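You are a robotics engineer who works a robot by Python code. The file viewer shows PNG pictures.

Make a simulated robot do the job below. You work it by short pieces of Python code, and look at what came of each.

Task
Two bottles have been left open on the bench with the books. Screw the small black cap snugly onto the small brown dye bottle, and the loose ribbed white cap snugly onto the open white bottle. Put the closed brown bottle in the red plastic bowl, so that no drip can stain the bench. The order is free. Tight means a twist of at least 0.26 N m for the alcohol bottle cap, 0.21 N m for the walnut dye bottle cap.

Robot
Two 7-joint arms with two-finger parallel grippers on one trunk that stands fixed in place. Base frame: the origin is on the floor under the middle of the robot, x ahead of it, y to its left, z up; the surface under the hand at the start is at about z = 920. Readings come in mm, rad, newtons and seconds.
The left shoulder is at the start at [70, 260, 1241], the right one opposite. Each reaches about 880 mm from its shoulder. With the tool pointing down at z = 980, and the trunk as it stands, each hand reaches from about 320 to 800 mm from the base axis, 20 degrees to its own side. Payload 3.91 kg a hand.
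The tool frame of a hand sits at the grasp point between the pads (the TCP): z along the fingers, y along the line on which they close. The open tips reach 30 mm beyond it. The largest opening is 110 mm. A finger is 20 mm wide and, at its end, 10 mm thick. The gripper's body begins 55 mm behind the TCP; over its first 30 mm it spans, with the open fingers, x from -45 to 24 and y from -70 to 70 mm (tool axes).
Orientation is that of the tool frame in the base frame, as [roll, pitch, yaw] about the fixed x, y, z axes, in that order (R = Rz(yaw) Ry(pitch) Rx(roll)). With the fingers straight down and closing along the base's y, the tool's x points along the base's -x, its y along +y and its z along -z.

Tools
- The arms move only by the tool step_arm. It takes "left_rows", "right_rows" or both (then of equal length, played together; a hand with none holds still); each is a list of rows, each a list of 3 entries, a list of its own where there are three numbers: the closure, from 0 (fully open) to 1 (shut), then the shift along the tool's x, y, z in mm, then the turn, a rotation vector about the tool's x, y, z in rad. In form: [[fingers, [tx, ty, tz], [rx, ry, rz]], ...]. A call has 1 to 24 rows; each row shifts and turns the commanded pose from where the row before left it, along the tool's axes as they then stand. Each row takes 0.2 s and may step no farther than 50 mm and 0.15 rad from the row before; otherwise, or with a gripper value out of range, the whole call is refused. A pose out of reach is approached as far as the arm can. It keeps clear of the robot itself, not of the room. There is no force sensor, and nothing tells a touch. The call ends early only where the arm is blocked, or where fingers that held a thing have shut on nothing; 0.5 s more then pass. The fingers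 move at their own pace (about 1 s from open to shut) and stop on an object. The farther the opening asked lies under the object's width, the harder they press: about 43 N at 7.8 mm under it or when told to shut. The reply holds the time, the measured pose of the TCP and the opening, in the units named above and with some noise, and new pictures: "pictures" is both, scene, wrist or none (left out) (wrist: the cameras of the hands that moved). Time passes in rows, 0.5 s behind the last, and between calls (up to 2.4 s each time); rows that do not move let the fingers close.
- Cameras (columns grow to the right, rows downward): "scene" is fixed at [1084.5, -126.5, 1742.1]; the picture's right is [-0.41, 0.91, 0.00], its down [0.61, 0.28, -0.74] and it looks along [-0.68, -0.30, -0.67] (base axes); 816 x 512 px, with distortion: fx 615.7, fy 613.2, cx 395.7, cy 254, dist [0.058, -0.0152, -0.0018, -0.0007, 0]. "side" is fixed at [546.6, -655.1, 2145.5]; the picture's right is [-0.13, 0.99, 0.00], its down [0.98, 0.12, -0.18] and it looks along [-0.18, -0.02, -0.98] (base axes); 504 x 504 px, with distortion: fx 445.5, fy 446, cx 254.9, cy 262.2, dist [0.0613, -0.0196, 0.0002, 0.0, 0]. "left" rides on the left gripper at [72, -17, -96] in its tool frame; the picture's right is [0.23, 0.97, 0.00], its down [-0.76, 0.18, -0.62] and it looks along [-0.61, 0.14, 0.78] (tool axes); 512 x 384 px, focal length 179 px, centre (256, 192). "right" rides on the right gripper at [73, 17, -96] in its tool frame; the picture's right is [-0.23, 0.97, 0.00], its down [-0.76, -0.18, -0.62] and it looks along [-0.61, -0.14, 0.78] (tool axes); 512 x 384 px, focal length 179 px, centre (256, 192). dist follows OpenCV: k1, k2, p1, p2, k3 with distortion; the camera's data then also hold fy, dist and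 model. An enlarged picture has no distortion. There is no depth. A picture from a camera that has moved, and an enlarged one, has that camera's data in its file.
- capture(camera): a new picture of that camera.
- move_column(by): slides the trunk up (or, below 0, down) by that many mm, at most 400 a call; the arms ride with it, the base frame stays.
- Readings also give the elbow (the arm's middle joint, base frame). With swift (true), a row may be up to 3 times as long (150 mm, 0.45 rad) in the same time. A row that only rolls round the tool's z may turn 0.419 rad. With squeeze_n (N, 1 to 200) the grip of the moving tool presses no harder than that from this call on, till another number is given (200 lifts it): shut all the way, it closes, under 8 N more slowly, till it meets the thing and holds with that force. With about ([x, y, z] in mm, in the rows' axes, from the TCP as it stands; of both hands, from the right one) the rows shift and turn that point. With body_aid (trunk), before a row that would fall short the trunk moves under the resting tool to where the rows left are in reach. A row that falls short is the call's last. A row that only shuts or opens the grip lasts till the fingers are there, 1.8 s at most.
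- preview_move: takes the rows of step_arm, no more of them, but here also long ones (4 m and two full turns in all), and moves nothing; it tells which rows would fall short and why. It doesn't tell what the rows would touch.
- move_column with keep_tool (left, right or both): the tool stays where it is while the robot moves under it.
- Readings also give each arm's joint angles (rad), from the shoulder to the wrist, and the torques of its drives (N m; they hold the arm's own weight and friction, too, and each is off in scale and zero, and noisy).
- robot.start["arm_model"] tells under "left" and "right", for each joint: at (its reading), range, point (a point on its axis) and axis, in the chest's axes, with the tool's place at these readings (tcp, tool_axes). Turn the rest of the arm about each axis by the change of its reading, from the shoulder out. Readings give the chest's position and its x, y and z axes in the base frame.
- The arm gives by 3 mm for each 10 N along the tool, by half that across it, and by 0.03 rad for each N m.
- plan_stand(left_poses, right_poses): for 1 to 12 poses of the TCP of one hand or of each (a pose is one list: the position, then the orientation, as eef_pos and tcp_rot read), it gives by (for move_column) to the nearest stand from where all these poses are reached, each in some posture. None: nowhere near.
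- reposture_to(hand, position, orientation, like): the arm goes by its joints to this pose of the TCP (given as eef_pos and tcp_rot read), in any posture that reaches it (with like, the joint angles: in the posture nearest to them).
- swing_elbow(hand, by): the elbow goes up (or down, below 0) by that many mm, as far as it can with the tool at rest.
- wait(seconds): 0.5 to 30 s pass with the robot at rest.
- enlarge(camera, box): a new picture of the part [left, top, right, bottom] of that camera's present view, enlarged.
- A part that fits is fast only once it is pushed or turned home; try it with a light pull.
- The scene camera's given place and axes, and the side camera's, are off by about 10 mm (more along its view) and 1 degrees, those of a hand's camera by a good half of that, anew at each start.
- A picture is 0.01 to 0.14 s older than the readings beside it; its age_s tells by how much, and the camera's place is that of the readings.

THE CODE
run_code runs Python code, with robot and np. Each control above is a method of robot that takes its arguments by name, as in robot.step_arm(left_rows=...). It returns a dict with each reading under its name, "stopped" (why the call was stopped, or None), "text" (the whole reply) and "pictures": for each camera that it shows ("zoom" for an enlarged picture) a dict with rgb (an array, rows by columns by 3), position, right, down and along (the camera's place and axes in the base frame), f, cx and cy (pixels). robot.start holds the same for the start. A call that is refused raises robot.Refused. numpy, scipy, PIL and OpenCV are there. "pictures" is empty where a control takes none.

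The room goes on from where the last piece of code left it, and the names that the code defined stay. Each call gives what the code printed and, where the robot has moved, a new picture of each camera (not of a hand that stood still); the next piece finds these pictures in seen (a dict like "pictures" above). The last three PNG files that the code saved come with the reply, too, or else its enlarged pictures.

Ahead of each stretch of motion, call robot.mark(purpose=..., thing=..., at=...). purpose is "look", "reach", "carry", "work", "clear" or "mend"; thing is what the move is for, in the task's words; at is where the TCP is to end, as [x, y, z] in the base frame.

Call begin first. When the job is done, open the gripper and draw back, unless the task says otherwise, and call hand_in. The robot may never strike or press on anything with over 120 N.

Request:
begin()

```text
The code runs in /workdir/runs/start0.
time_s: 0.0
left_eef_pos: [385.5, -33.7, 1317.4]
left_tcp_rot: [-3.141, 0.001, -3.141]
left_gripper_width: 109.9
left_joint angles: [2.737, -0.08, -2.002, 1.634, -0.848, 1.119, -2.822]
left_joint torques: [13.06, 10.15, 3.05, -6.88, 0.1, 0.08, -0.01]
left_elbow: [231.3, 203.0, 1582.4]
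right_eef_pos: [345.7, -533.7, 1287.3]
right_tcp_rot: [3.141, 0.001, 3.141]
right_gripper_width: 109.9
right_joint angles: [0.037, 2.529, -0.073, 1.829, -1.215, 0.909, 1.948]
right_joint torques: [7.22, 13.32, 3.18, -5.04, 0.15, 0.23, -0.22]
right_elbow: [90.3, -480.3, 1549.5]
trunk travel left (down, up): [-751.0, 189.0]
chest position: [-0.4, -0.1, 1240.4]
chest axes: [[1.0, 0.0, -0.0001], [0.0, 1.0, 0.0002], [0.0001, -0.0002, 1.0]]
at 0 s; pictures: scene, right, left, side
```

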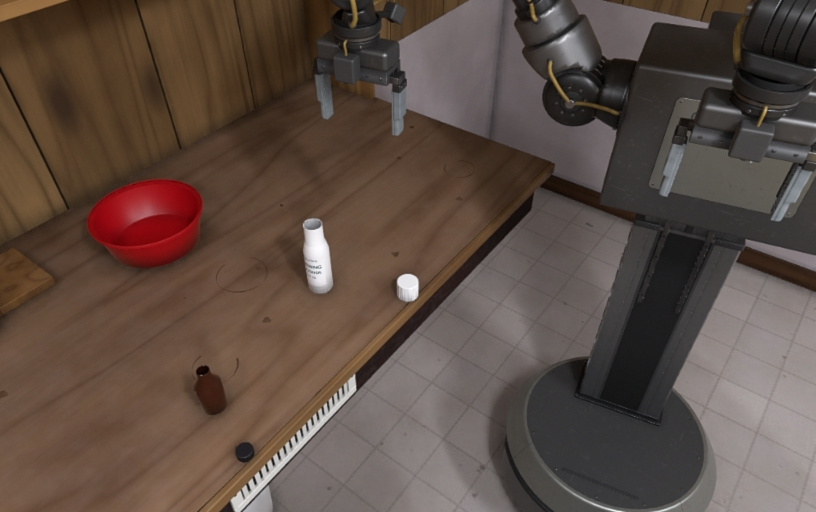

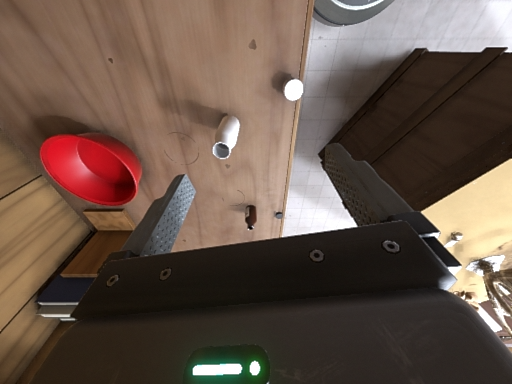

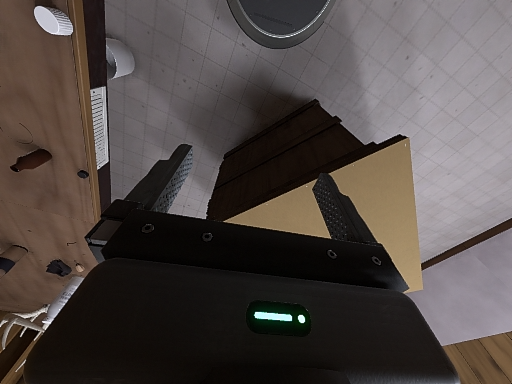

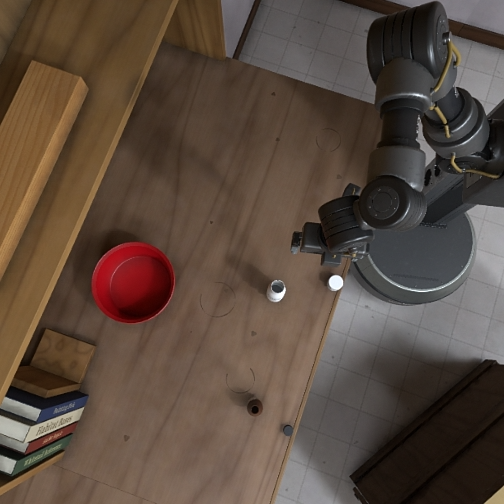

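```python
import json, cv2
from PIL import Image
s=robot.start
for k,v in s.items():
    if k not in('pictures','text'): print(k,v)
for k,p in s['pictures'].items():
    print(k,{a:b for a,b in p.items() if a!='rgb'})
Z={}
Z['sw']=robot.enlarge(camera='scene',box=[290,205,430,315])['pictures']['zoom']
Z['sb']=robot.enlarge(camera='scene',box=[160,355,300,470])['pictures']['zoom']
Z['tw']=robot.enlarge(camera='side',box=[255,245,355,330])['pictures']['zoom']
Z['tb']=robot.enlarge(camera='side',box=[230,375,314,459])['pictures']['zoom']
for k,p in Z.items():
    print(k,p['rgb'].shape,{a:b for a,b in p.items() if a!='rgb'})
```

```text
stopped None
time_s 0.0
left_eef_pos [385.5, -33.7, 1317.4]
left_tcp_rot [-3.141, 0.001, -3.141]
left_gripper_width 109.9
left_joint angles [2.737, -0.08, -2.002, 1.634, -0.848, 1.119, -2.822]
left_joint torques [13.06, 10.15, 3.05, -6.88, 0.1, 0.08, -0.01]
left_elbow [231.3, 203.0, 1582.4]
right_eef_pos [345.7, -533.7, 1287.3]
right_tcp_rot [3.141, 0.001, 3.141]
right_gripper_width 109.9
right_joint angles [0.037, 2.529, -0.073, 1.829, -1.215, 0.909, 1.948]
right_joint torques [7.22, 13.32, 3.18, -5.04, 0.15, 0.23, -0.22]
right_elbow [90.3, -480.3, 1549.5]
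trunk travel left (down, up) [-751.0, 189.0]
chest position [-0.4, -0.1, 1240.4]
chest axes [[1.0, 0.0, -0.0001], [0.0, 1.0, 0.0002], [0.0001, -0.0002, 1.0]]
arm_model {'left': {'at': [2.73668, -0.07959, -2.00242, 1.63433, -0.84806, 1.11963, -2.82237], 'range': [[-1.15192, 2.96706], [-0.40143, 2.56563], [-2.56563, 2.56563], [0.03491, 2.51327], [-1.46608, 1.46608], [-2.00713, 2.00713], [-3.00197, 3.00197]], 'point': [[69.9, 188.1, 0.0], [69.9, 260.4, 0.0], [114.4, 251.4, 104.0], [229.5, 202.3, 339.6], [319.0, -10.5, 300.5], [385.2, -32.3, 266.6], [385.2, -32.3, 211.6]], 'axis': [[0.0, -1.0, 0.0002], [-0.9191, 0.0001, 0.3939], [-0.3927, 0.0794, -0.9162], [0.848, 0.4169, -0.3273], [-0.4145, 0.1368, -0.8997], [0.3132, 0.9497, 0.0001], [0.0004, -0.0002, 1.0]], 'slides': [False, False, False, False, False, False, False], 'tcp': [385.2, -32.3, 76.6], 'tool_axes': [[-1.0, -0.0006, 0.0004], [-0.0006, 1.0, 0.0002], [-0.0004, 0.0002, -1.0]]}, 'right': {'at': [0.03683, 2.52881, -0.07261, 1.8298, -1.21457, 0.90914, 1.94849], 'range': [[-1.15192, 2.96706], [-0.40143, 2.56563], [-2.56563, 2.56563], [0.03491, 2.51327], [-1.46608, 1.46608], [-2.00713, 2.00713], [-3.00197, 3.00197]], 'point': [[69.9, -187.5, 0.1], [69.9, -259.9, 0.1], [66.4, -325.1, 93.0], [89.4, -479.2, 309.4], [322.2, -476.1, 284.2], [344.7, -533.0, 236.6], [344.7, -533.0, 181.6]], 'axis': [[0.0, -1.0, 0.0002], [-0.9993, 0.0, -0.0369], [-0.0302, -0.5749, 0.8177], [0.0513, 0.8161, 0.5757], [0.2264, -0.5709, 0.7892], [0.9295, 0.3688, 0.0001], [0.0002, -0.0002, -1.0]], 'slides': [False, False, False, False, False, False, False], 'tcp': [344.8, -533.0, 46.6], 'tool_axes': [[-1.0, 0.0, -0.0002], [0.0, 1.0, -0.0002], [0.0002, -0.0002, -1.0]]}}
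scene {'position': array([1084.5, -126.5, 1742.1]), 'right': array([-0.4107,  0.9118,  0.    ]), 'down': array([ 0.6112,  0.2753, -0.742 ]), 'along': array([-0.6766, -0.3048, -0.6704]), 'f': 615.7, 'cx': 395.7, 'cy': 254.0, 'fy': 613.2, 'dist': array([ 0.058 , -0.0152, -0.0018, -0.0007,  0.    ]), 'model': 'radial', 'age_s': 0.079}
right {'position': array([ 271.4, -515.1, 1383.9]), 'right': array([ 2.264e-01,  9.741e-01, -2.000e-04]), 'down': array([ 0.7627, -0.1772,  0.622 ]), 'along': array([ 0.6058, -0.1409, -0.7831]), 'f': 178.6, 'cx': 256.0, 'cy': 192.0, 'age_s': 0.034}
left {'position': array([ 314.6,  -50.5, 1412.5]), 'right': array([-0.2277,  0.9737,  0.0021]), 'down': array([0.7616, 0.1767, 0.6236]), 'along': array([ 0.6068,  0.1435, -0.7818]), 'f': 178.6, 'cx': 256.0, 'cy': 192.0, 'age_s': 0.017}
side {'position': array([ 546.6, -655.1, 2145.5]), 'right': array([-0.1261,  0.992 ,  0.    ]), 'down': array([ 0.9755,  0.124 , -0.1819]), 'along': array([-0.1804, -0.0229, -0.9833]), 'f': 445.5, 'cx': 254.9, 'cy': 262.2, 'fy': 446.0, 'dist': array([ 0.0613, -0.0196,  0.0002,  0.    ,  0.    ]), 'model': 'radial', 'age_s': 0.093}
sw (510, 816, 3) {'position': array([1084.5, -126.5, 1742.1]), 'right': array([-0.4107,  0.9118,  0.    ]), 'down': array([ 0.6112,  0.2753, -0.742 ]), 'along': array([-0.6766, -0.3048, -0.6704]), 'f': 2843.4, 'cx': 572.5, 'cy': 227.0, 'age_s': 0.079}
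sb (510, 816, 3) {'position': array([1084.5, -126.5, 1742.1]), 'right': array([-0.4107,  0.9118,  0.    ]), 'down': array([ 0.6112,  0.2753, -0.742 ]), 'along': array([-0.6766, -0.3048, -0.6704]), 'f': 2735.6, 'cx': 1137.4, 'cy': -447.4, 'age_s': 0.079}
tw (504, 504, 3) {'position': array([ 546.6, -655.1, 2145.5]), 'right': array([-0.1261,  0.992 ,  0.    ]), 'down': array([ 0.9755,  0.124 , -0.1819]), 'along': array([-0.1804, -0.0229, -0.9833]), 'f': 2251.4, 'cx': -0.5, 'cy': 124.5, 'age_s': 0.093}
tb (504, 504, 3) {'position': array([ 546.6, -655.1, 2145.5]), 'right': array([-0.1261,  0.992 ,  0.    ]), 'down': array([ 0.9755,  0.124 , -0.1819]), 'along': array([-0.1804, -0.0229, -0.9833]), 'f': 2686.0, 'cx': 149.3, 'cy': -672.1, 'age_s': 0.093}
at 0 s; pictures: 003_zoom.png, 004_zoom.png, 005_zoom.png
```

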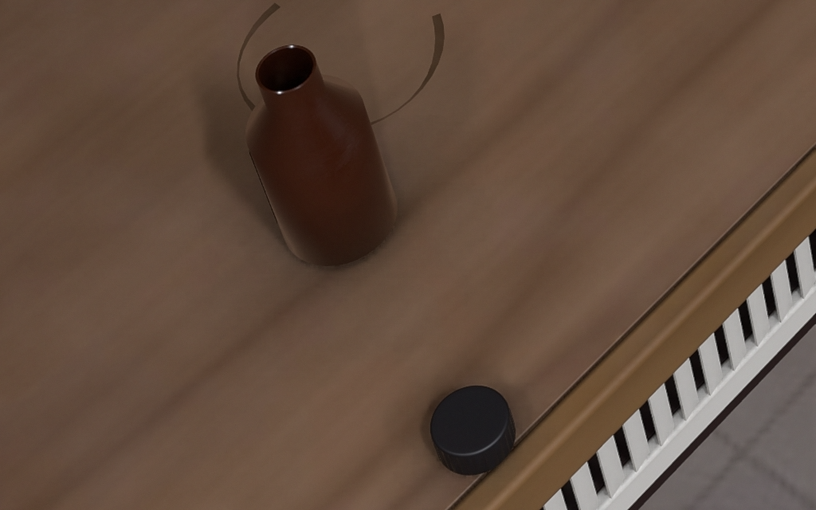

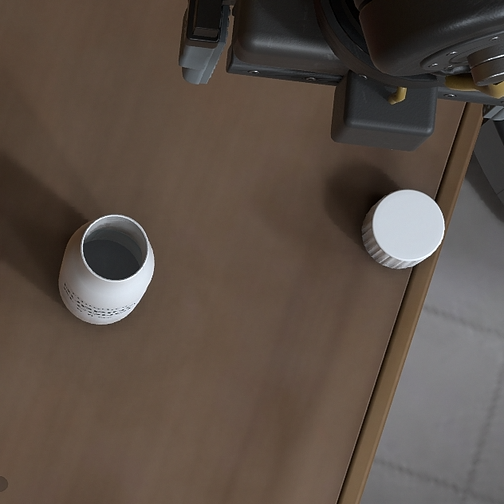

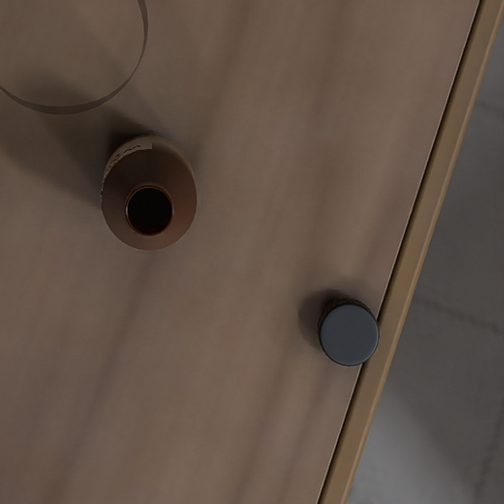

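```python
import os
print(os.listdir('.'))
def sv(p,n): Image.fromarray(p['rgb']).save(n+'.png')
Z['rw']=robot.enlarge(camera='right',box=[200,70,320,165])['pictures']['zoom']
Z['rb']=robot.enlarge(camera='right',box=[220,180,305,244])['pictures']['zoom']
for k in ['sw','rw','rb']:
    p=Z[k];sv(p,k)
    print(k,p['rgb'].shape,{a:b for a,b in p.items() if a!='rgb'})
```

```text
['now.json', '.link', '.new', '.mark', '.shown', 'printed.txt', 'pics']
sw (510, 816, 3) {'position': array([1084.5, -126.5, 1742.1]), 'right': array([-0.4107,  0.9118,  0.    ]), 'down': array([ 0.6112,  0.2753, -0.742 ]), 'along': array([-0.6766, -0.3048, -0.6704]), 'f': 2843.4, 'cx': 572.5, 'cy': 227.0, 'age_s': 0.079}
rw (384, 512, 3) {'position': array([ 271.4, -515.1, 1383.9]), 'right': array([ 2.264e-01,  9.741e-01, -2.000e-04]), 'down': array([ 0.7627, -0.1772,  0.622 ]), 'along': array([ 0.6058, -0.1409, -0.7831]), 'f': 722.0, 'cx': 239.8, 'cy': 493.1, 'age_s': 0.034}
rb (384, 512, 3) {'position': array([ 271.4, -515.1, 1383.9]), 'right': array([ 2.264e-01,  9.741e-01, -2.000e-04]), 'down': array([ 0.7627, -0.1772,  0.622 ]), 'along': array([ 0.6058, -0.1409, -0.7831]), 'f': 1071.8, 'cx': 217.0, 'cy': 72.0, 'age_s': 0.034}
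at 0 s; pictures: sw.png, rw.png, rb.png
```

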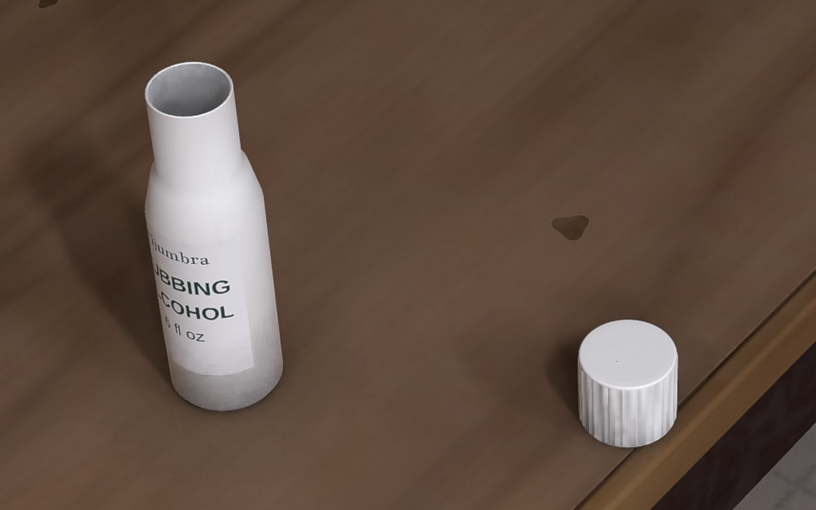

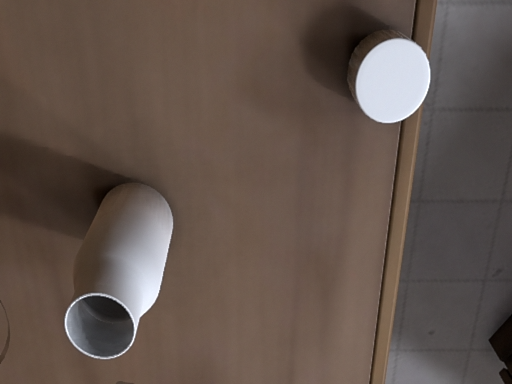

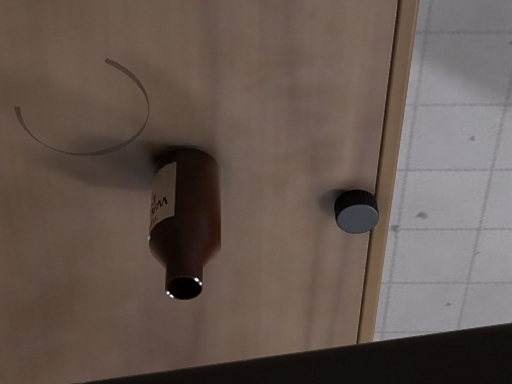

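```python
from scipy.spatial.transform import Rotation as Rot
from scipy.optimize import least_squares
np.set_printoptions(precision=2,suppress=True,linewidth=160)
def ray(p,u,v):
    if 'dist' in p:
        K=np.array([[p['f'],0,p['cx']],[0,p['fy'],p['cy']],[0,0,1]])
        x,y=cv2.undistortPoints(np.array([[[u,v]]],float),K,np.array(p['dist']))[0,0]
    else:
        x=(u-p['cx'])/p['f'];y=(v-p['cy'])/p['f']
    d=p['right']*x+p['down']*y+p['along']
    return np.array(p['position']),d/np.linalg.norm(d)
def atz(p,u,v,z):
    o,d=ray(p,u,v);return o+d*(z-o[2])/d[2]
def tri(obs):
    A=np.zeros((3,3));b=np.zeros(3);rs=[ray(*o) for o in obs]
    for o,d in rs:
        M=np.eye(3)-np.outer(d,d);A+=M;b+=M@o
    X=np.linalg.solve(A,b)
    return X,np.array([np.linalg.norm(np.cross(X-o,d)) for o,d in rs])
P0=s['pictures']
print('wrim',tri([(Z['sw'],190,89),(Z['tw'],115,248),(Z['rw'],100,326)]))
print('wcap',tri([(Z['sw'],628,354),(Z['tw'],409,225),(Z['rw'],393,81)]))
print('brim',tri([(Z['sb'],286,69),(Z['tb'],149,210),(Z['rb'],184,288)]))
print('bcap',tri([(Z['sb'],471,421),(Z['tb'],349,335),(Z['rb'],357,219)]))
print('bowl',tri([(P0['scene'],146,213),(P0['side'],133,282)]))
print('spot',tri([(P0['scene'],395,254),(P0['right'],253,45)]))
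print('ring',tri([(P0['scene'],242,274),(P0['right'],182,148),(P0['side'],217,300)]))
Z['lw']=robot.enlarge(camera='left',box=[10,0,96,64])['pictures']['zoom']
Z['lb']=robot.enlarge(camera='left',box=[0,125,100,200])['pictures']['zoom']
Z['sg']=robot.enlarge(camera='scene',box=[270,0,470,145])['pictures']['zoom']
```

```text
wrim (array([ 398.25, -608.55, 1068.44]), array([14.57,  9.55,  5.7 ]))
wcap (array([ 350.73, -448.34,  947.88]), array([14.18,  9.98,  5.18]))
brim (array([ 695.4 , -628.02, 1007.09]), array([14.22,  8.69,  6.32]))
bcap (array([ 746.56, -534.82,  929.57]), array([14.5 ,  8.48,  6.62]))
bowl (array([ 415.7 , -983.29,  979.6 ]), array([13.95, 13.95]))
spot (array([ 258.26, -510.6 ,  919.01]), array([9.44, 9.44]))
ring (array([ 431.57, -763.44,  914.42]), array([16.04,  3.09, 13.31]))
at 0 s; pictures: 008_zoom.png, 009_zoom.png, 010_zoom.png
```

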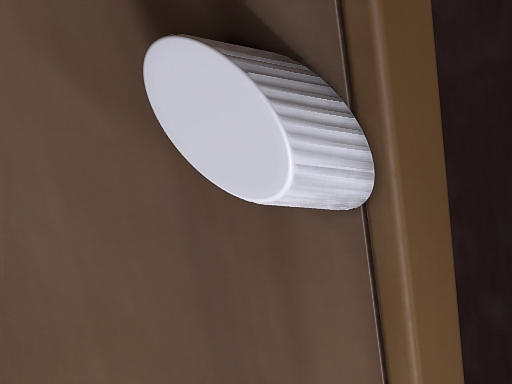

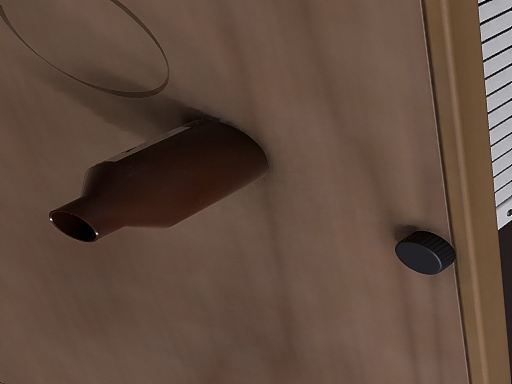

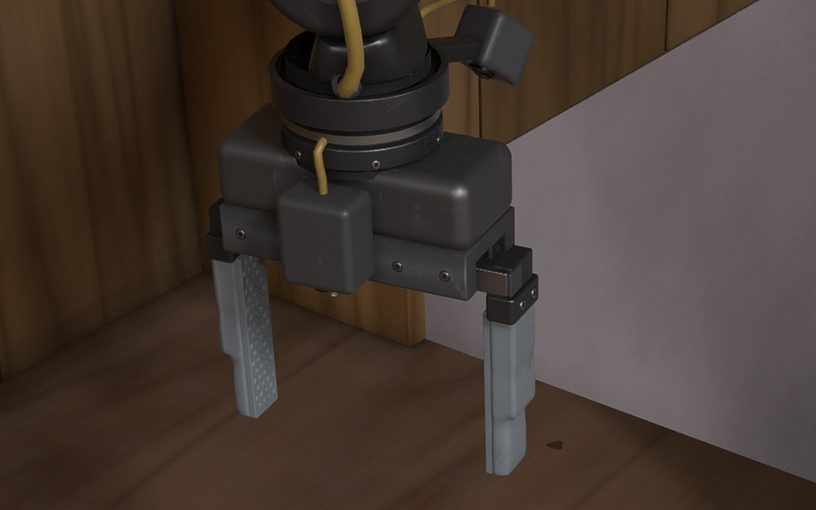

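```python
from scipy.ndimage import map_coordinates, gaussian_filter
for k,c in dict(sw='scene',sb='scene',sg='scene',tw='side',tb='side',rw='right',rb='right',lw='left',lb='left').items(): Z[k]['cam']=c
for c in P0: P0[c]['cam']=c
COR={c:np.zeros(6) for c in P0}
def camRt(p,cor=None):
    c=(COR if cor is None else cor)[p['cam']]
    R=np.stack([p['right'],p['down'],p['along']],1)
    return R@Rot.from_rotvec(c[3:]).as_matrix(), np.array(p['position'])+R@c[:3]
def proj(p,X,cor=None):
    R,t=camRt(p,cor);Y=(np.atleast_2d(X)-t)@R
    x=Y[:,0]/Y[:,2];y=Y[:,1]/Y[:,2]
    if 'dist' in p:
        k1,k2,p1,p2,k3=p['dist'];r2=x*x+y*y;g=1+k1*r2+k2*r2*r2
        x,y=x*g+2*p1*x*y+p2*(r2+2*x*x),y*g+p1*(r2+2*y*y)+2*p2*x*y
    return np.stack([x*p['f']+p['cx'],y*p.get('fy',p['f'])+p['cy']],1)
def ray(p,u,v):
    if 'dist' in p:
        K=np.array([[p['f'],0,p['cx']],[0,p['fy'],p['cy']],[0,0,1]])
        x,y=cv2.undistortPoints(np.array([[[u,v]]],float),K,np.array(p['dist']))[0,0]
    else:
        x=(u-p['cx'])/p['f'];y=(v-p['cy'])/p['f']
    R,t=camRt(p);d=R@np.array([x,y,1])
    return t,d/np.linalg.norm(d)
def circ(c,r,n=72,R=np.eye(3)):
    a=np.linspace(0,2*np.pi,n,endpoint=False)
    return np.array(c)+r*np.stack([np.cos(a),np.sin(a),0*a],1)@R.T
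def overlay(p,curves,name,sc=2,crop=None):
    im=cv2.resize(p['rgb'],None,fx=sc,fy=sc,interpolation=cv2.INTER_CUBIC)
    for C in curves:
        for u,v in proj(p,C):
            if abs(u)<1e4 and abs(v)<1e4: cv2.circle(im,(int(round(u*sc-.5)),int(round(v*sc-.5))),1,(0,255,0),-1)
    if crop: im=im[crop[1]*sc:crop[3]*sc,crop[0]*sc:crop[2]*sc]
    if name: Image.fromarray(im).save(name+'.png')
    return im
OBS={'wrim':[(Z['sw'],190,89.5),(Z['tw'],115,248),(Z['rw'],100.5,326)],
'wcap':[(Z['sw'],628.5,354),(Z['tw'],409,225),(Z['rw'],393,81),(Z['lw'],220,121)],
'brim':[(Z['sb'],286,69),(Z['tb'],149.5,210),(Z['rb'],184.5,288),(Z['lb'],73.5,226)],
'bcap':[(Z['sb'],471,421),(Z['tb'],349.5,335),(Z['rb'],357,219),(Z['lb'],419,257)],
'spot':[(Z['sw'],571,226),(P0['right'],253,45)],
'tipR':[(Z['sg'],267,409)],'tipL':[(Z['sg'],494,464)]}
def BA(OBS,known,verbose=True):
    names=list(OBS);cams=list(COR)
    X0=[tri(OBS[n])[0] if len(OBS[n])>1 else np.array(known[n][0]) for n in names]
    sig={'scene':[7,7,12,.012,.012,.012],'side':[7,7,12,.012,.012,.012],'left':[3.5,3.5,5,.007,.007,.007],'right':[3.5,3.5,5,.007,.007,.007]}
    def f(x):
        cor={c:x[6*i:6*i+6] for i,c in enumerate(cams)};X=x[24:].reshape(-1,3);r=[]
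        for c in cams: r+=list(cor[c]/sig[c])
        for n,Xn in zip(names,X):
            for p,u,v in OBS[n]: r+=list((proj(p,Xn,cor)[0]-[u,v])/1.0)
            if n in known: r+=list((Xn-known[n][0])/known[n][1])
        return np.array(r)
    x0=np.r_[np.concatenate([COR[c] for c in cams]),np.ravel(X0)]
    o=least_squares(f,x0,x_scale='jac');sd=np.sqrt(np.diag(np.linalg.inv(o.jac.T@o.jac)))
    for i,c in enumerate(cams): COR[c]=o.x[6*i:6*i+6]; print(c,COR[c][:3],np.degrees(COR[c][3:]))
    out={}
    for i,n in enumerate(names): out[n]=o.x[24+3*i:27+3*i];print(n,out[n],sd[24+3*i:27+3*i])
    print('cost',o.cost)
    return out
known={'tipR':([345.3,-533.3-55,1257.2],np.array([1.5,1.5,1.5])),'tipL':([345.3,-533.3+55,1257.2],np.array([1.5,1.5,1.5])),'spot':([258,-510,920],np.array([100,100,3]))}
PT=BA(OBS,known)
def model(PT,zt=920):
    w=PT['wrim'];b=PT['brim'];wc=PT['wcap'];bc=PT['bcap']
    return [circ(w,16.5),circ([w[0],w[1],zt],23.5),circ(wc,19.5),circ([wc[0],wc[1],zt],19.5),circ(b,10.5),circ([b[0],b[1],zt],21),circ(bc,14),circ([bc[0],bc[1],zt],14)]
overlay(Z['sw'],model(PT),'a');overlay(Z['sb'],model(PT),'b');overlay(Z['rb'],model(PT),'c');
```

```text
scene [-5.87 -4.57 -4.57] [-0.14 -0.61  0.3 ]
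right [ 0.15 -0.31  1.54] [0.2  0.06 0.01]
left [ -0.12  -0.91 -11.29] [ 0.18 -0.38 -0.09]
side [ 3.88  1.54 -2.98] [0.18 0.17 0.44]
wrim [ 400.15 -610.8  1071.9 ] [2.44 2.02 1.98]
wcap [ 353.11 -451.51  953.55] [2.68 2.15 2.4 ]
brim [ 697.53 -631.39 1008.31] [3.04 2.72 2.84]
bcap [ 748.49 -538.41  930.18] [3.34 2.82 3.22]
spot [ 261.22 -518.94  921.11] [3.   2.43 2.47]
tipR [ 345.43 -588.51 1257.2 ] [1.33 1.2  1.2 ]
tipL [ 345.78 -477.81 1256.14] [1.34 1.14 1.19]
cost 6.475220792788371
at 0 s; pictures: a.png, b.png, c.png
```

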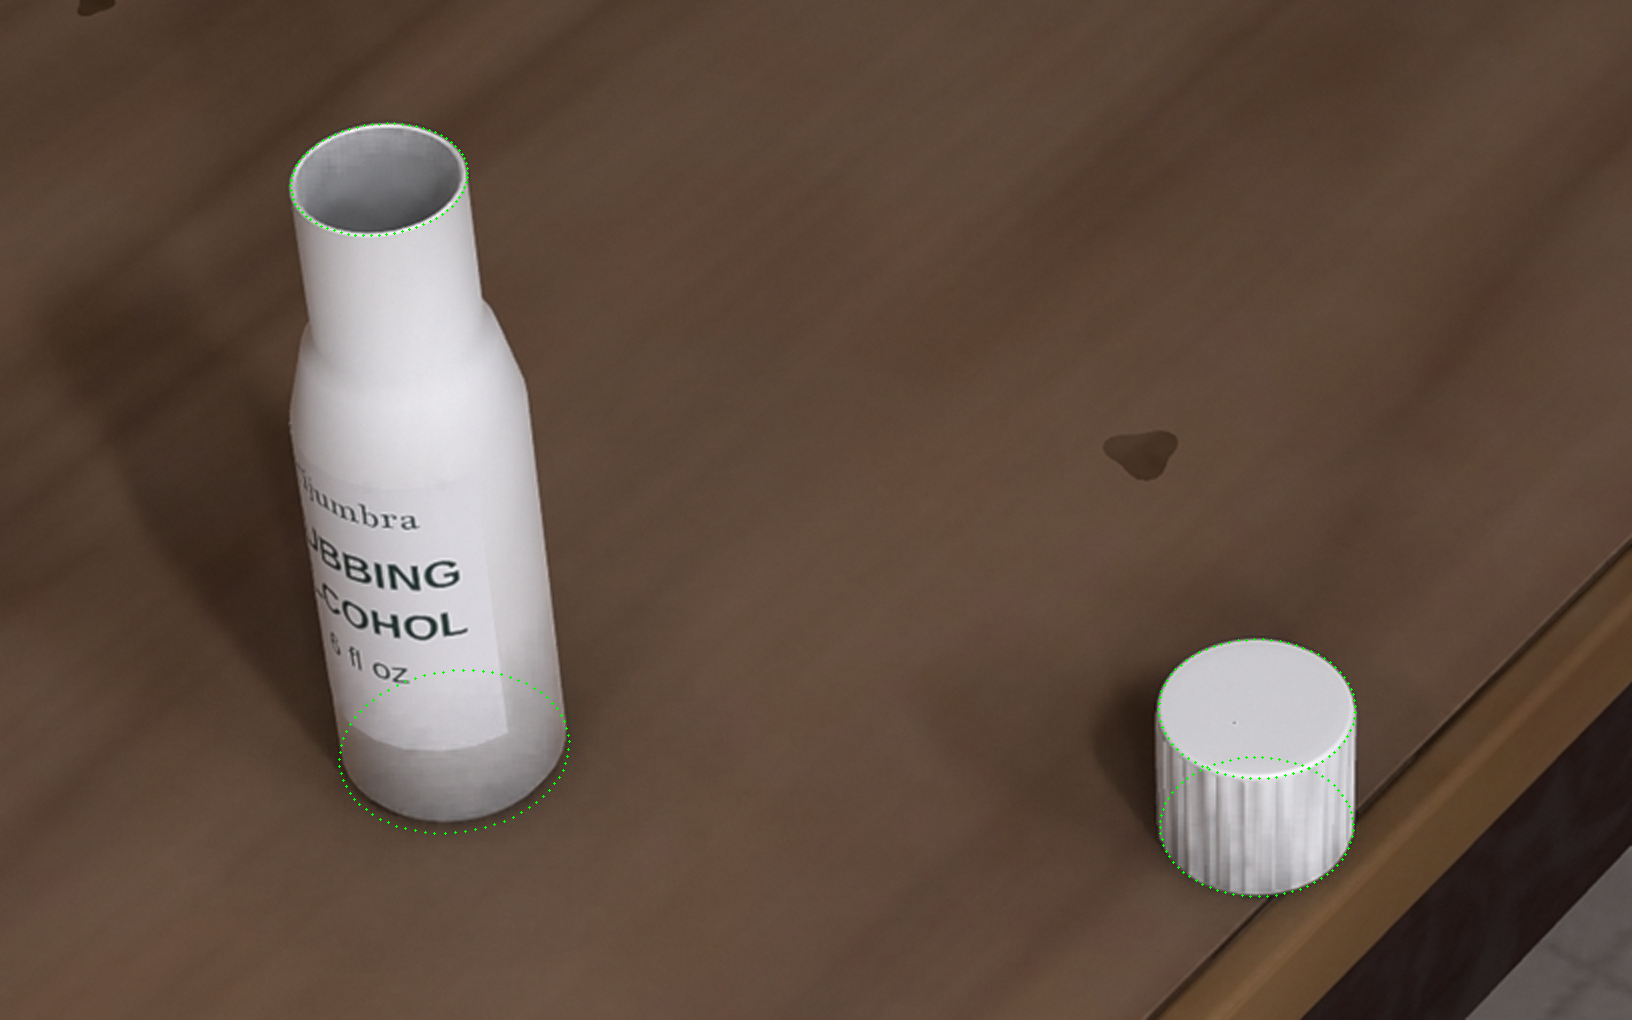

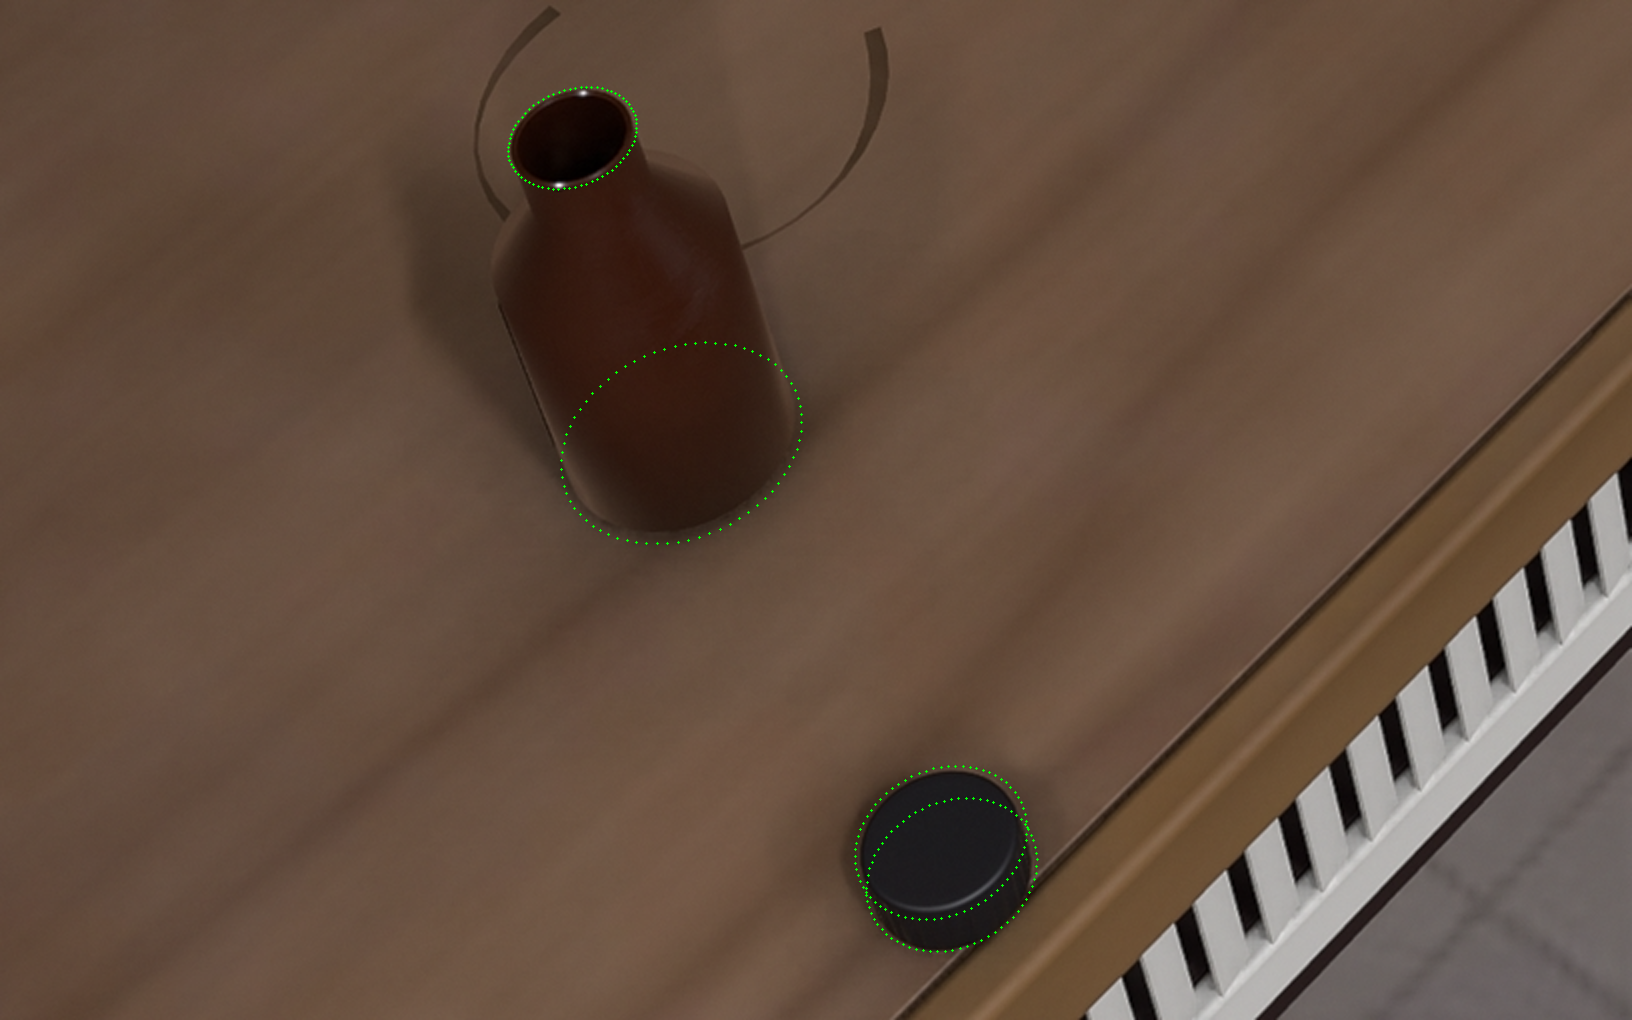

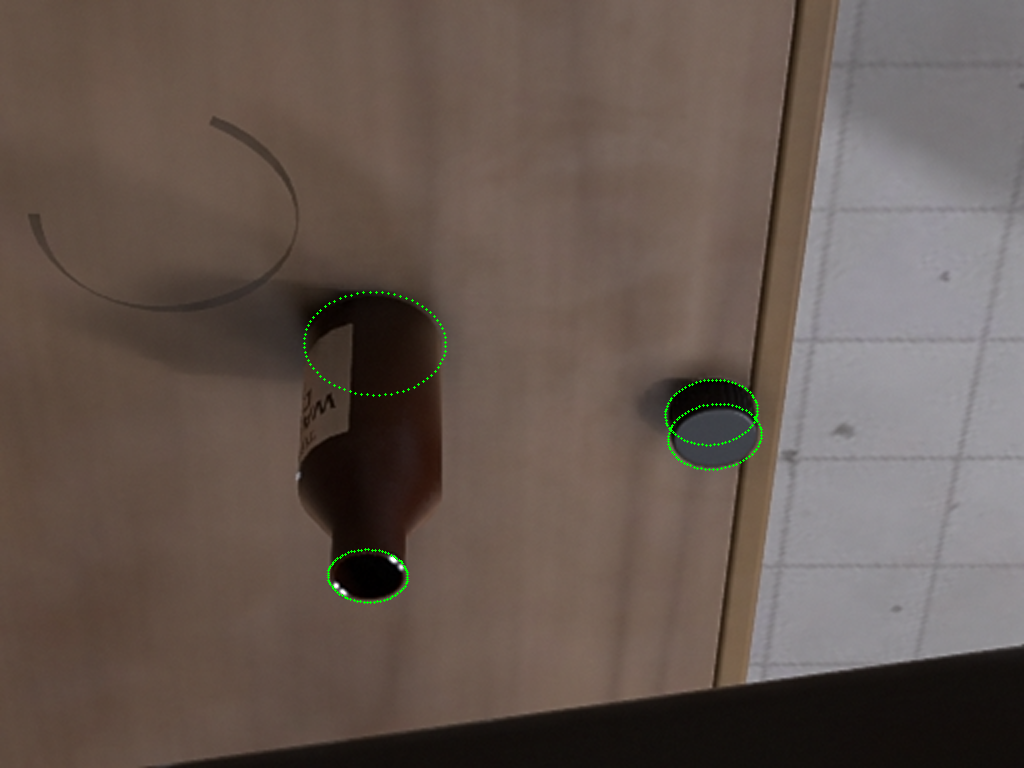

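```python
AM=s['arm_model']
def fk(h,q,chest=1240.4):
    m=AM[h];R=np.eye(3);t=np.zeros(3);pts=[]
    for i in range(7):
        p=np.array(m['point'][i]);a=np.array(m['axis'][i]);a=a/np.linalg.norm(a)
        pts.append(R@p+t)
        Ri=Rot.from_rotvec(a*(q[i]-m['at'][i])).as_matrix()
        t=R@(p-Ri@p)+t;R=R@Ri
    o=np.array([0,0,chest])
    return R@np.array(m['tcp'])+t+o,R@np.array(m['tool_axes']).T,np.array(pts)+o
for q4 in (0.035,0.2,0.4,0.6,0.8):
    q=np.array(AM['right']['at']);q[3]=q4
    p,R,pts=fk('right',q);print(q4,np.linalg.norm(pts[5]-pts[1]))
def Rdown(az,tilt=0):
    # tool x points to azimuth az (deg); tilt>0 leans the fingers toward that azimuth
    a=np.radians(az);t=np.radians(tilt);u=np.array([np.cos(a),np.sin(a),0]);k=np.array([0,0,1.])
    z=-k*np.cos(t)+u*np.sin(t);x=u*np.cos(t)+k*np.sin(t)
    return np.stack([x,np.cross(z,x),z],1)
def rpy(R): return list(Rot.from_matrix(R).as_euler('xyz'))
def ps(**k):
    r=robot.plan_stand(**k);return r['text']
print('left at white',ps(left_poses=[[392,-590,990]+rpy(Rdown(-69,90))]))
for t in (0,10,15,20,25):
    R=Rdown(-22,t);print('bcap',t,ps(right_poses=[list(np.array([748.5,-538.4,928])-R[:,2]*25)+rpy(R)]))
for t in (20,30,35,40):
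    R=Rdown(-64,t);print('bowl',t,ps(right_poses=[list(np.array([416,-985,1008])-R[:,2]*25)+rpy(R)]))
Z['sbowl']=robot.enlarge(camera='scene',box=[70,165,230,280])['pictures']['zoom'];Z['sbowl']['cam']='scene'
r=robot.enlarge(camera='side',box=[80,230,186,336]);Z['tbowl']=r['pictures']['zoom'];Z['tbowl']['cam']='side'
print(r['text'])
print(robot.capture(camera='side')['text'])
R0=Rdown(180);p0=np.array([345.3,-533.3,1287.2])
def box(x0,x1,y0,y1,z0,z1,n=12):
    out=[]
    for t in np.linspace(0,1,n):
        for a in (0,1):
            for b in (0,1):
                out+=[[x0+(x1-x0)*t,(y0,y1)[a],(z0,z1)[b]],[(x0,x1)[a],y0+(y1-y0)*t,(z0,z1)[b]],[(x0,x1)[a],(y0,y1)[b],z0+(z1-z0)*t]]
    return np.array(out)
overlay(Z['sg'],[p0+box(-45,24,-70,70,-85,-55)@R0.T,p0+box(72,74,16,18,-97,-95)@R0.T],'a');sv(Z['sbowl'],'b');sv(Z['tbowl'],'c')
```

```text
0.035 642.5722990964451
0.2 644.6903634703159
0.4 641.6536200545588
0.6 632.5109309752502
0.8 617.3671632161002
solution.py:74: UserWarning: Gimbal lock detected. Setting third angle to zero since it is not possible to uniquely determine all angles.
left at white by: None
bcap 0 by: None
bcap 10 by: None
bcap 15 by: None
bcap 20 by: None
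bcap 25 by: -100.0
bowl 20 by: None
bowl 30 by: None
bowl 35 by: None
bowl 40 by: None
4.77 times; it has an f, cx and cy of its own
taken
at 0 s; pictures: scene, side, a.png, b.png, c.png
```

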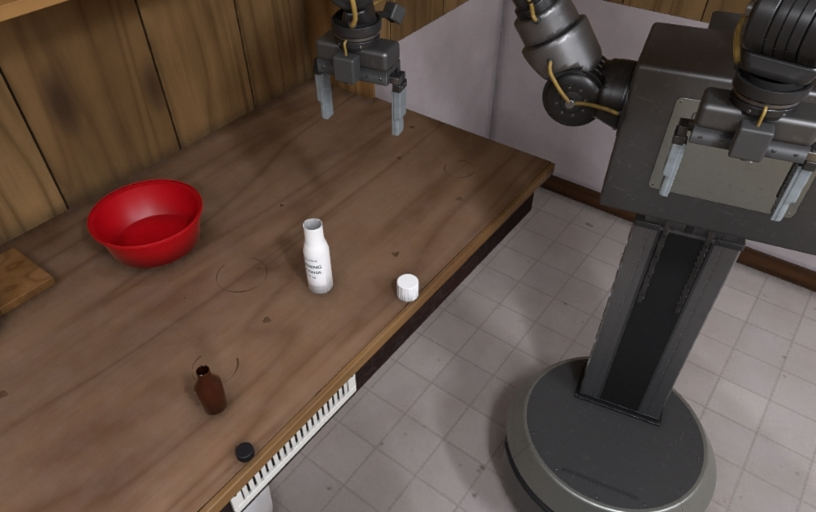

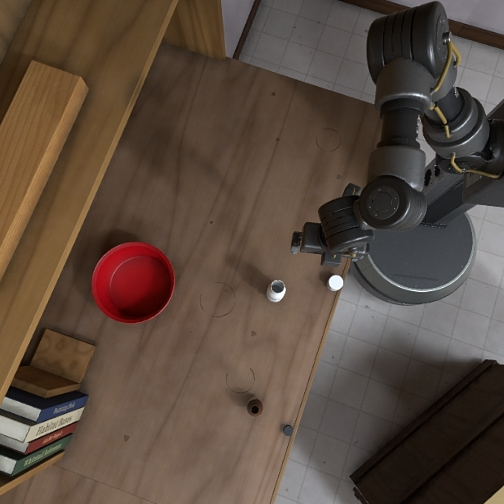

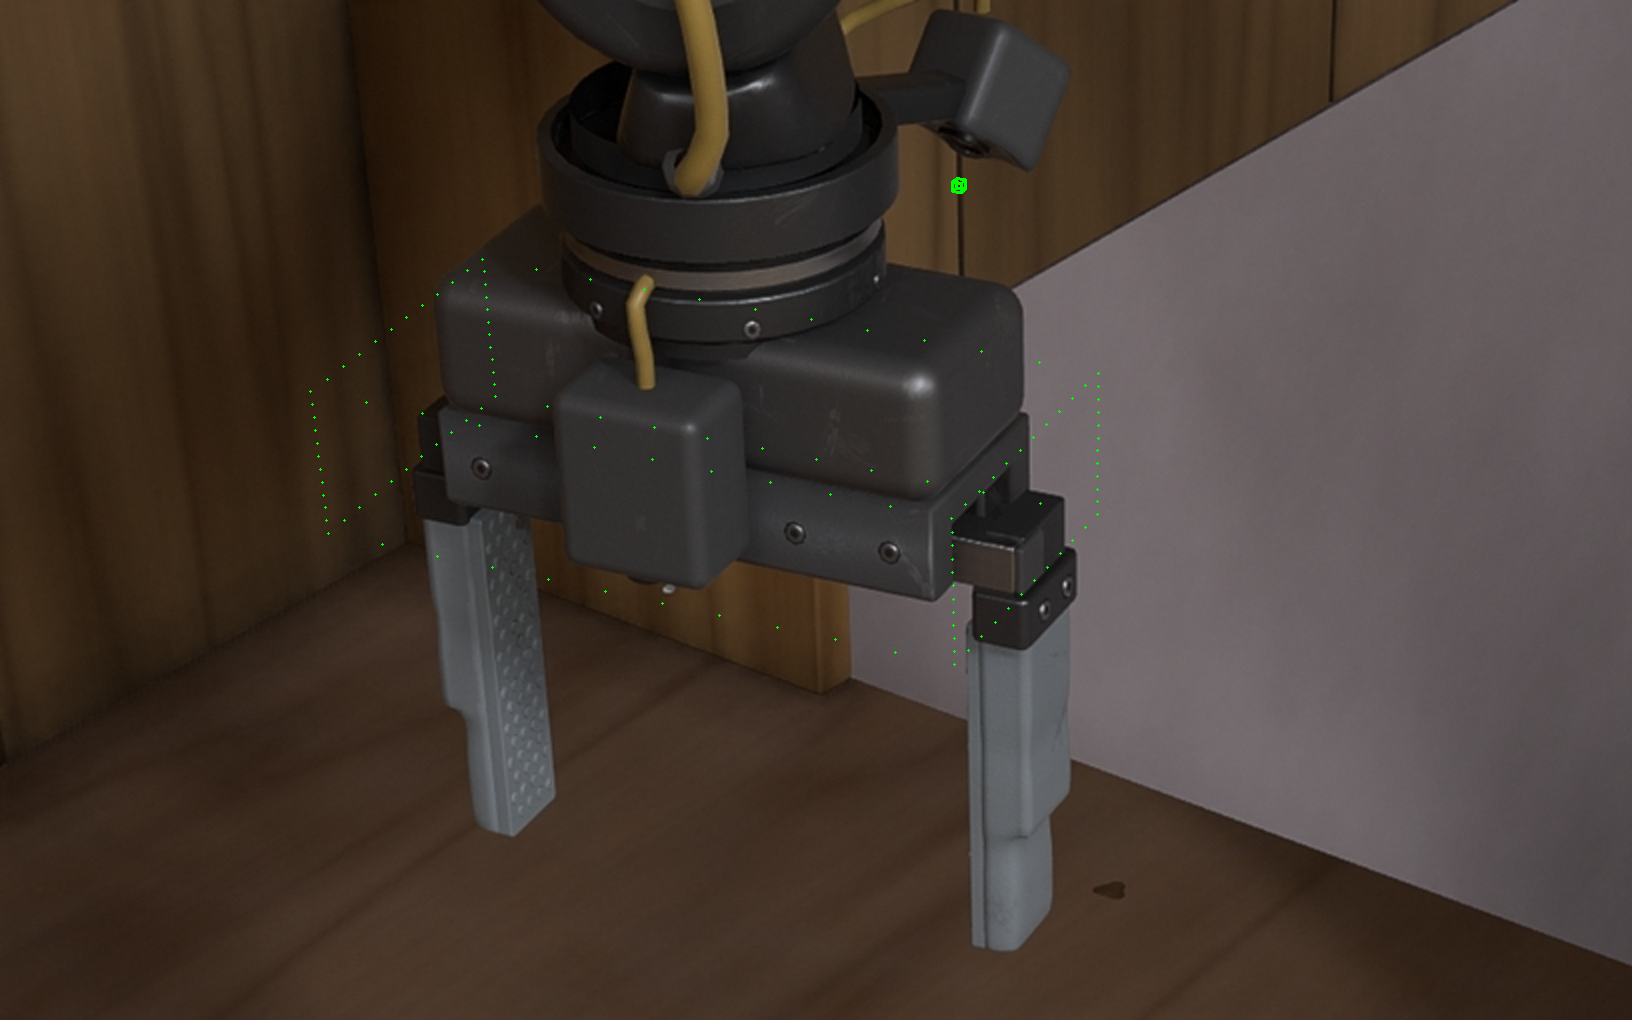

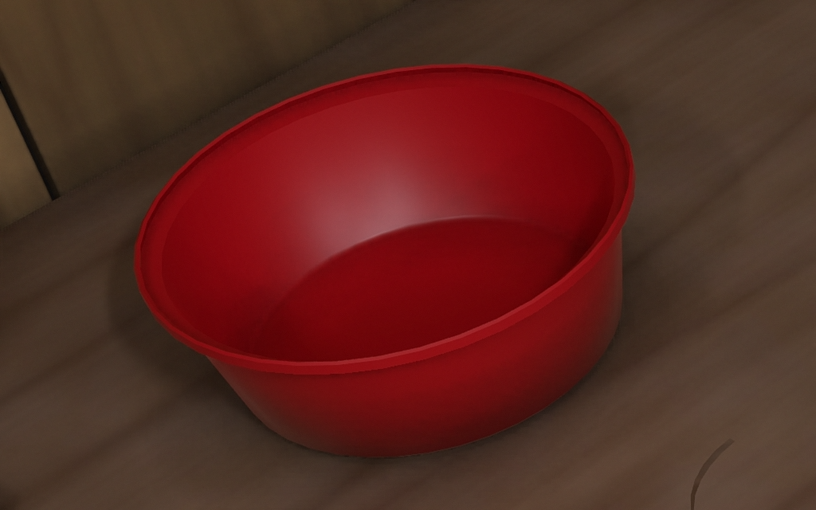

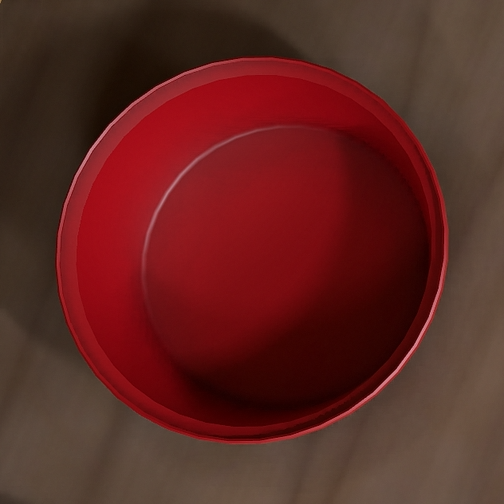

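```python
from scipy.spatial import cKDTree
def cdist(p,C,pts):
    uv=proj(p,C);return cKDTree(uv).query(pts)[0]
sr=np.array([[135,255],[160,190],[250,120],[350,80],[450,65],[550,78],[620,130],[635,175],[160,325]])
tr=np.array([[57,262],[260,57],[449,240],[240,444],[120,110],[385,105],[390,385],[110,385]])
tf=np.array([[143,265],[290,126],[180,172],[290,408],[180,362]]);sf=np.array([[480,217],[400,228],[320,262],[560,229]])
def f(x):
    A=circ(x[:3],x[3],2000);B=circ([x[0],x[1],x[4]],x[5],2000)
    return np.r_[cdist(Z['sbowl'],A,sr),cdist(Z['tbowl'],A,tr),cdist(Z['tbowl'],B,tf),cdist(Z['sbowl'],B,sf)]
o=least_squares(f,[416,-985,985,105,923,80],diff_step=1e-3);print(o.x,np.round(o.fun,1));BOWL=o.x
print('edge',atz(Z['tw'],440,255,920),atz(Z['tw'],360,500,920),atz(Z['tb'],400,310,920))
def plane(p,a,b):
    o,d1=ray(p,*a);_,d2=ray(p,*b);n=np.cross(d1,d2);return o,n/np.linalg.norm(n)
o1,n1=plane(P0['side'],(178,0),(0,398))
for uv in [(0,20),(60,0)]:
    o2,d=ray(P0['scene'],*uv);print('shelf',o2+d*((o1-o2)@n1)/(d@n1))
def row_between(p0,R0,p1,R1,g): return [float(g),[float(a) for a in R0.T@(np.array(p1)-p0)],[float(a) for a in Rot.from_matrix(R0.T@R1).as_rotvec()]]
CMD={'left':[np.array(s['left_eef_pos']),Rdown(180)],'right':[np.array(s['right_eef_pos']),Rdown(180)]}
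def prev(h,poses):
    p,R=CMD[h];rows=[]
    for p1,R1 in poses: rows.append(row_between(p,R,p1,R1,0));p,R=np.array(p1,float),R1
    try: return robot.preview_move(**{h+'_rows':rows})['text']
    except robot.Refused as e: return 'REF '+str(e)
print(prev('left',[([390,-150,1230],Rdown(240,30)),([400,-350,1130],Rdown(298,90)),([440,-440,1130],Rdown(298,90))]))
print(prev('right',[([353,-451,1100],Rdown(270)),([353,-451,960],Rdown(315)),([353,-451,1100],Rdown(380)),([400,-611,1100],Rdown(440)),([400,-611,1080],Rdown(440)),([400,-611,1080],Rdown(330)),([400,-611,1080],Rdown(220)),([400,-611,1080],Rdown(130)),([400,-611,1080],Rdown(100))]))
```

```text
[ 421.74 -981.38  997.2   106.97  926.11   82.4 ] [1.5 1.4 0.5 0.7 1.7 1.6 1.9 0.9 3.  0.6 1.1 0.2 0.2 2.6 3.6 2.3 3.7 0.2 1.4 2.4 1.3 2.7 0.6 0.2 0.6 1.3]
edge [ 362.18 -427.52  920.  ] [ 499.68 -459.38  920.  ] [ 737.53 -516.61  920.  ]
shelf [  518.78 -1005.31  1400.71]
shelf [ 431.18 -983.9  1403.16]
left hand would fall short: row 3 (row 3: joint 2 at its end (1 is at the shoulder); short by 54.0 mm and 0.0 rad; no clear posture reaches the last pose from here; with body_aid the robot looks for a place from which the rows are in reach)
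right hand would fall short: row 9 (row 9: joint 5, 7 at its end (1 is at the shoulder); short by 2.0 mm and 0.209 rad; another posture of the arm reaches the last pose; with body_aid the robot looks for a place from which the rows are in reach)
at 0 s; pictures: scene, side
```

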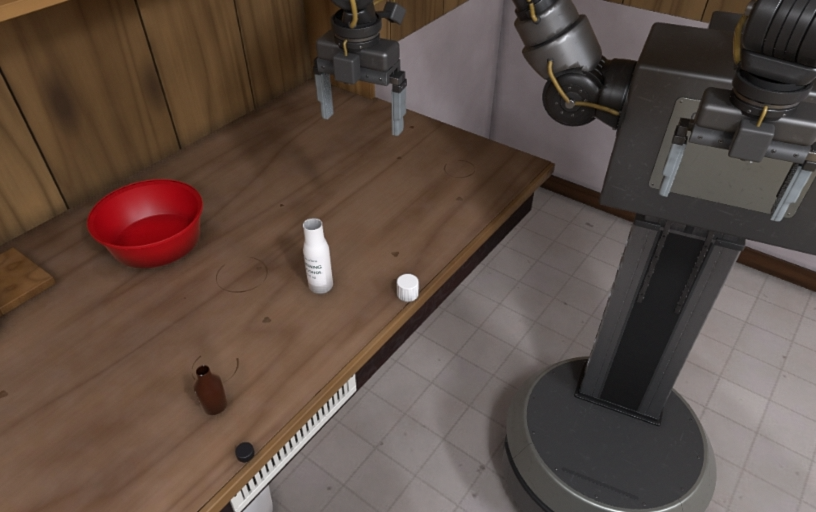

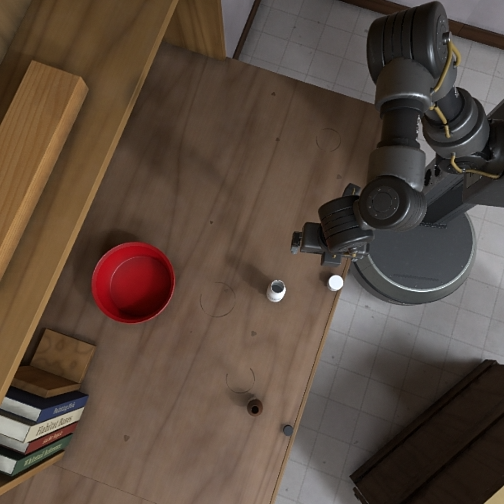

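```python
for H in [(440,-380),(480,-340),(500,-300),(520,-270),(480,-300)]:
    for az in (285,295):
        print(H,az,prev('left',[([400,-120,1230],Rdown(240,35)),([H[0]-30,H[1]+80,1130],Rdown(az,90)),([H[0],H[1],1130],Rdown(az,90))])[:120])
for a0 in (440,460,480,500):
    print(a0,prev('right',[([353,-451,1220],Rdown(270)),([353,-451,1080],Rdown(315)),([353,-451,1220],Rdown(380)),([400,-611,1220],Rdown(a0)),([400,-611,1200],Rdown(a0))]+[([400,-611,1200],Rdown(a)) for a in (330,220,160,140,130,120,110,100)])[:150])
def ik(h,p,R,q0,chest=1120):
    m=AM[h];lo,hi=np.array(m['range']).T;mid=(lo+hi)/2;hw=(hi-lo)/2
    def f(q):
        pp,RR,_=fk(h,q,chest)
        return np.r_[(pp-p),300*Rot.from_matrix(RR.T@R).as_rotvec(),0.3*(q-q0),0.5*((q-mid)/hw)**5]
    o=least_squares(f,np.clip(q0,lo+1e-3,hi-1e-3),bounds=(lo,hi));return o.x,np.linalg.norm(o.fun[:6])
q=np.array(AM['left']['at'])
for p,R in [([400,-120,1110],Rdown(240,35)),([450,-220,1010],Rdown(290,90)),([490,-300,1010],Rdown(290,90))]:
    q,e=ik('left',np.array(p),R,q);print(q,e,fk('left',q,1120)[2][3])
# the other furniture at the front left
print(tri([(P0['left'],410,137),(P0['right'],512,164)]))
for uv in [(410,137),(225,220),(421,290),(316,100)]: print(uv,[atz(P0['left'],*uv,z) for z in (0,750,920)])
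```

```text
(440, -380) 285 every row is in reach
(440, -380) 295 every row is in reach
(480, -340) 285 every row is in reach
(480, -340) 295 every row is in reach
(500, -300) 285 every row is in reach
(500, -300) 295 every row is in reach
(520, -270) 285 every row is in reach
(520, -270) 295 every row is in reach
(480, -300) 285 every row is in reach
(480, -300) 295 every row is in reach
440 right hand would fall short: row 13 (row 13: joint 5, 7 at its end (1 is at the shoulder); short by 2.0 mm and 0.087 rad; another posture of the arm r
460 right hand would fall short: row 13 (row 13: joint 5, 7 at its end (1 is at the shoulder); short by 2.0 mm and 0.087 rad; another posture of the arm r
480 right hand would fall short: row 4, 5, 6, 13 (row 4: joint 2, 7 at its end (1 is at the shoulder); short by 20.0 mm and 0.192 rad; another posture of 
500 right hand would fall short: row 4, 5, 6, 13 (row 4: joint 2, 7 at its end (1 is at the shoulder); short by 41.0 mm and 0.506 rad; another posture of 
[ 2.11  0.08 -1.63  1.67 -0.77  0.71 -1.63] 0.0007005088608558902 [ 396.16  258.83 1314.25]
[ 1.23  0.09 -1.61  1.91  0.18 -0.57 -1.98] 0.0013304330889567025 [427.42 265.29 992.15]
[ 1.25 -0.11 -1.58  1.57  0.13 -0.43 -1.92] 0.0004894991581188833 [ 424.1   189.1  1003.17]
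(array([ 398.29,  -83.92, 1250.03]), array([159.8, 159.8]))
(410, 137) [array([ 564.12, 1286.  ,    0.  ]), array([428.43, 579.48, 750.  ]), array([397.68, 419.33, 920.  ])]
(225, 220) [array([1891.44,  -61.83,    0.  ]), array([1055.07,  -56.85,  750.  ]), array([865.5 , -55.72, 920.  ])]
(421, 290) [array([2906.29, 3557.98,    0.  ]), array([1534.2, 1652.1,  750. ]), array([1223.19, 1220.11,  920.  ])]
(316, 100) [array([483.58, 425.76,   0.  ]), array([390.41, 173.35, 750.  ]), array([369.29, 116.13, 920.  ])]
at 0 s; pictures: scene, side
```

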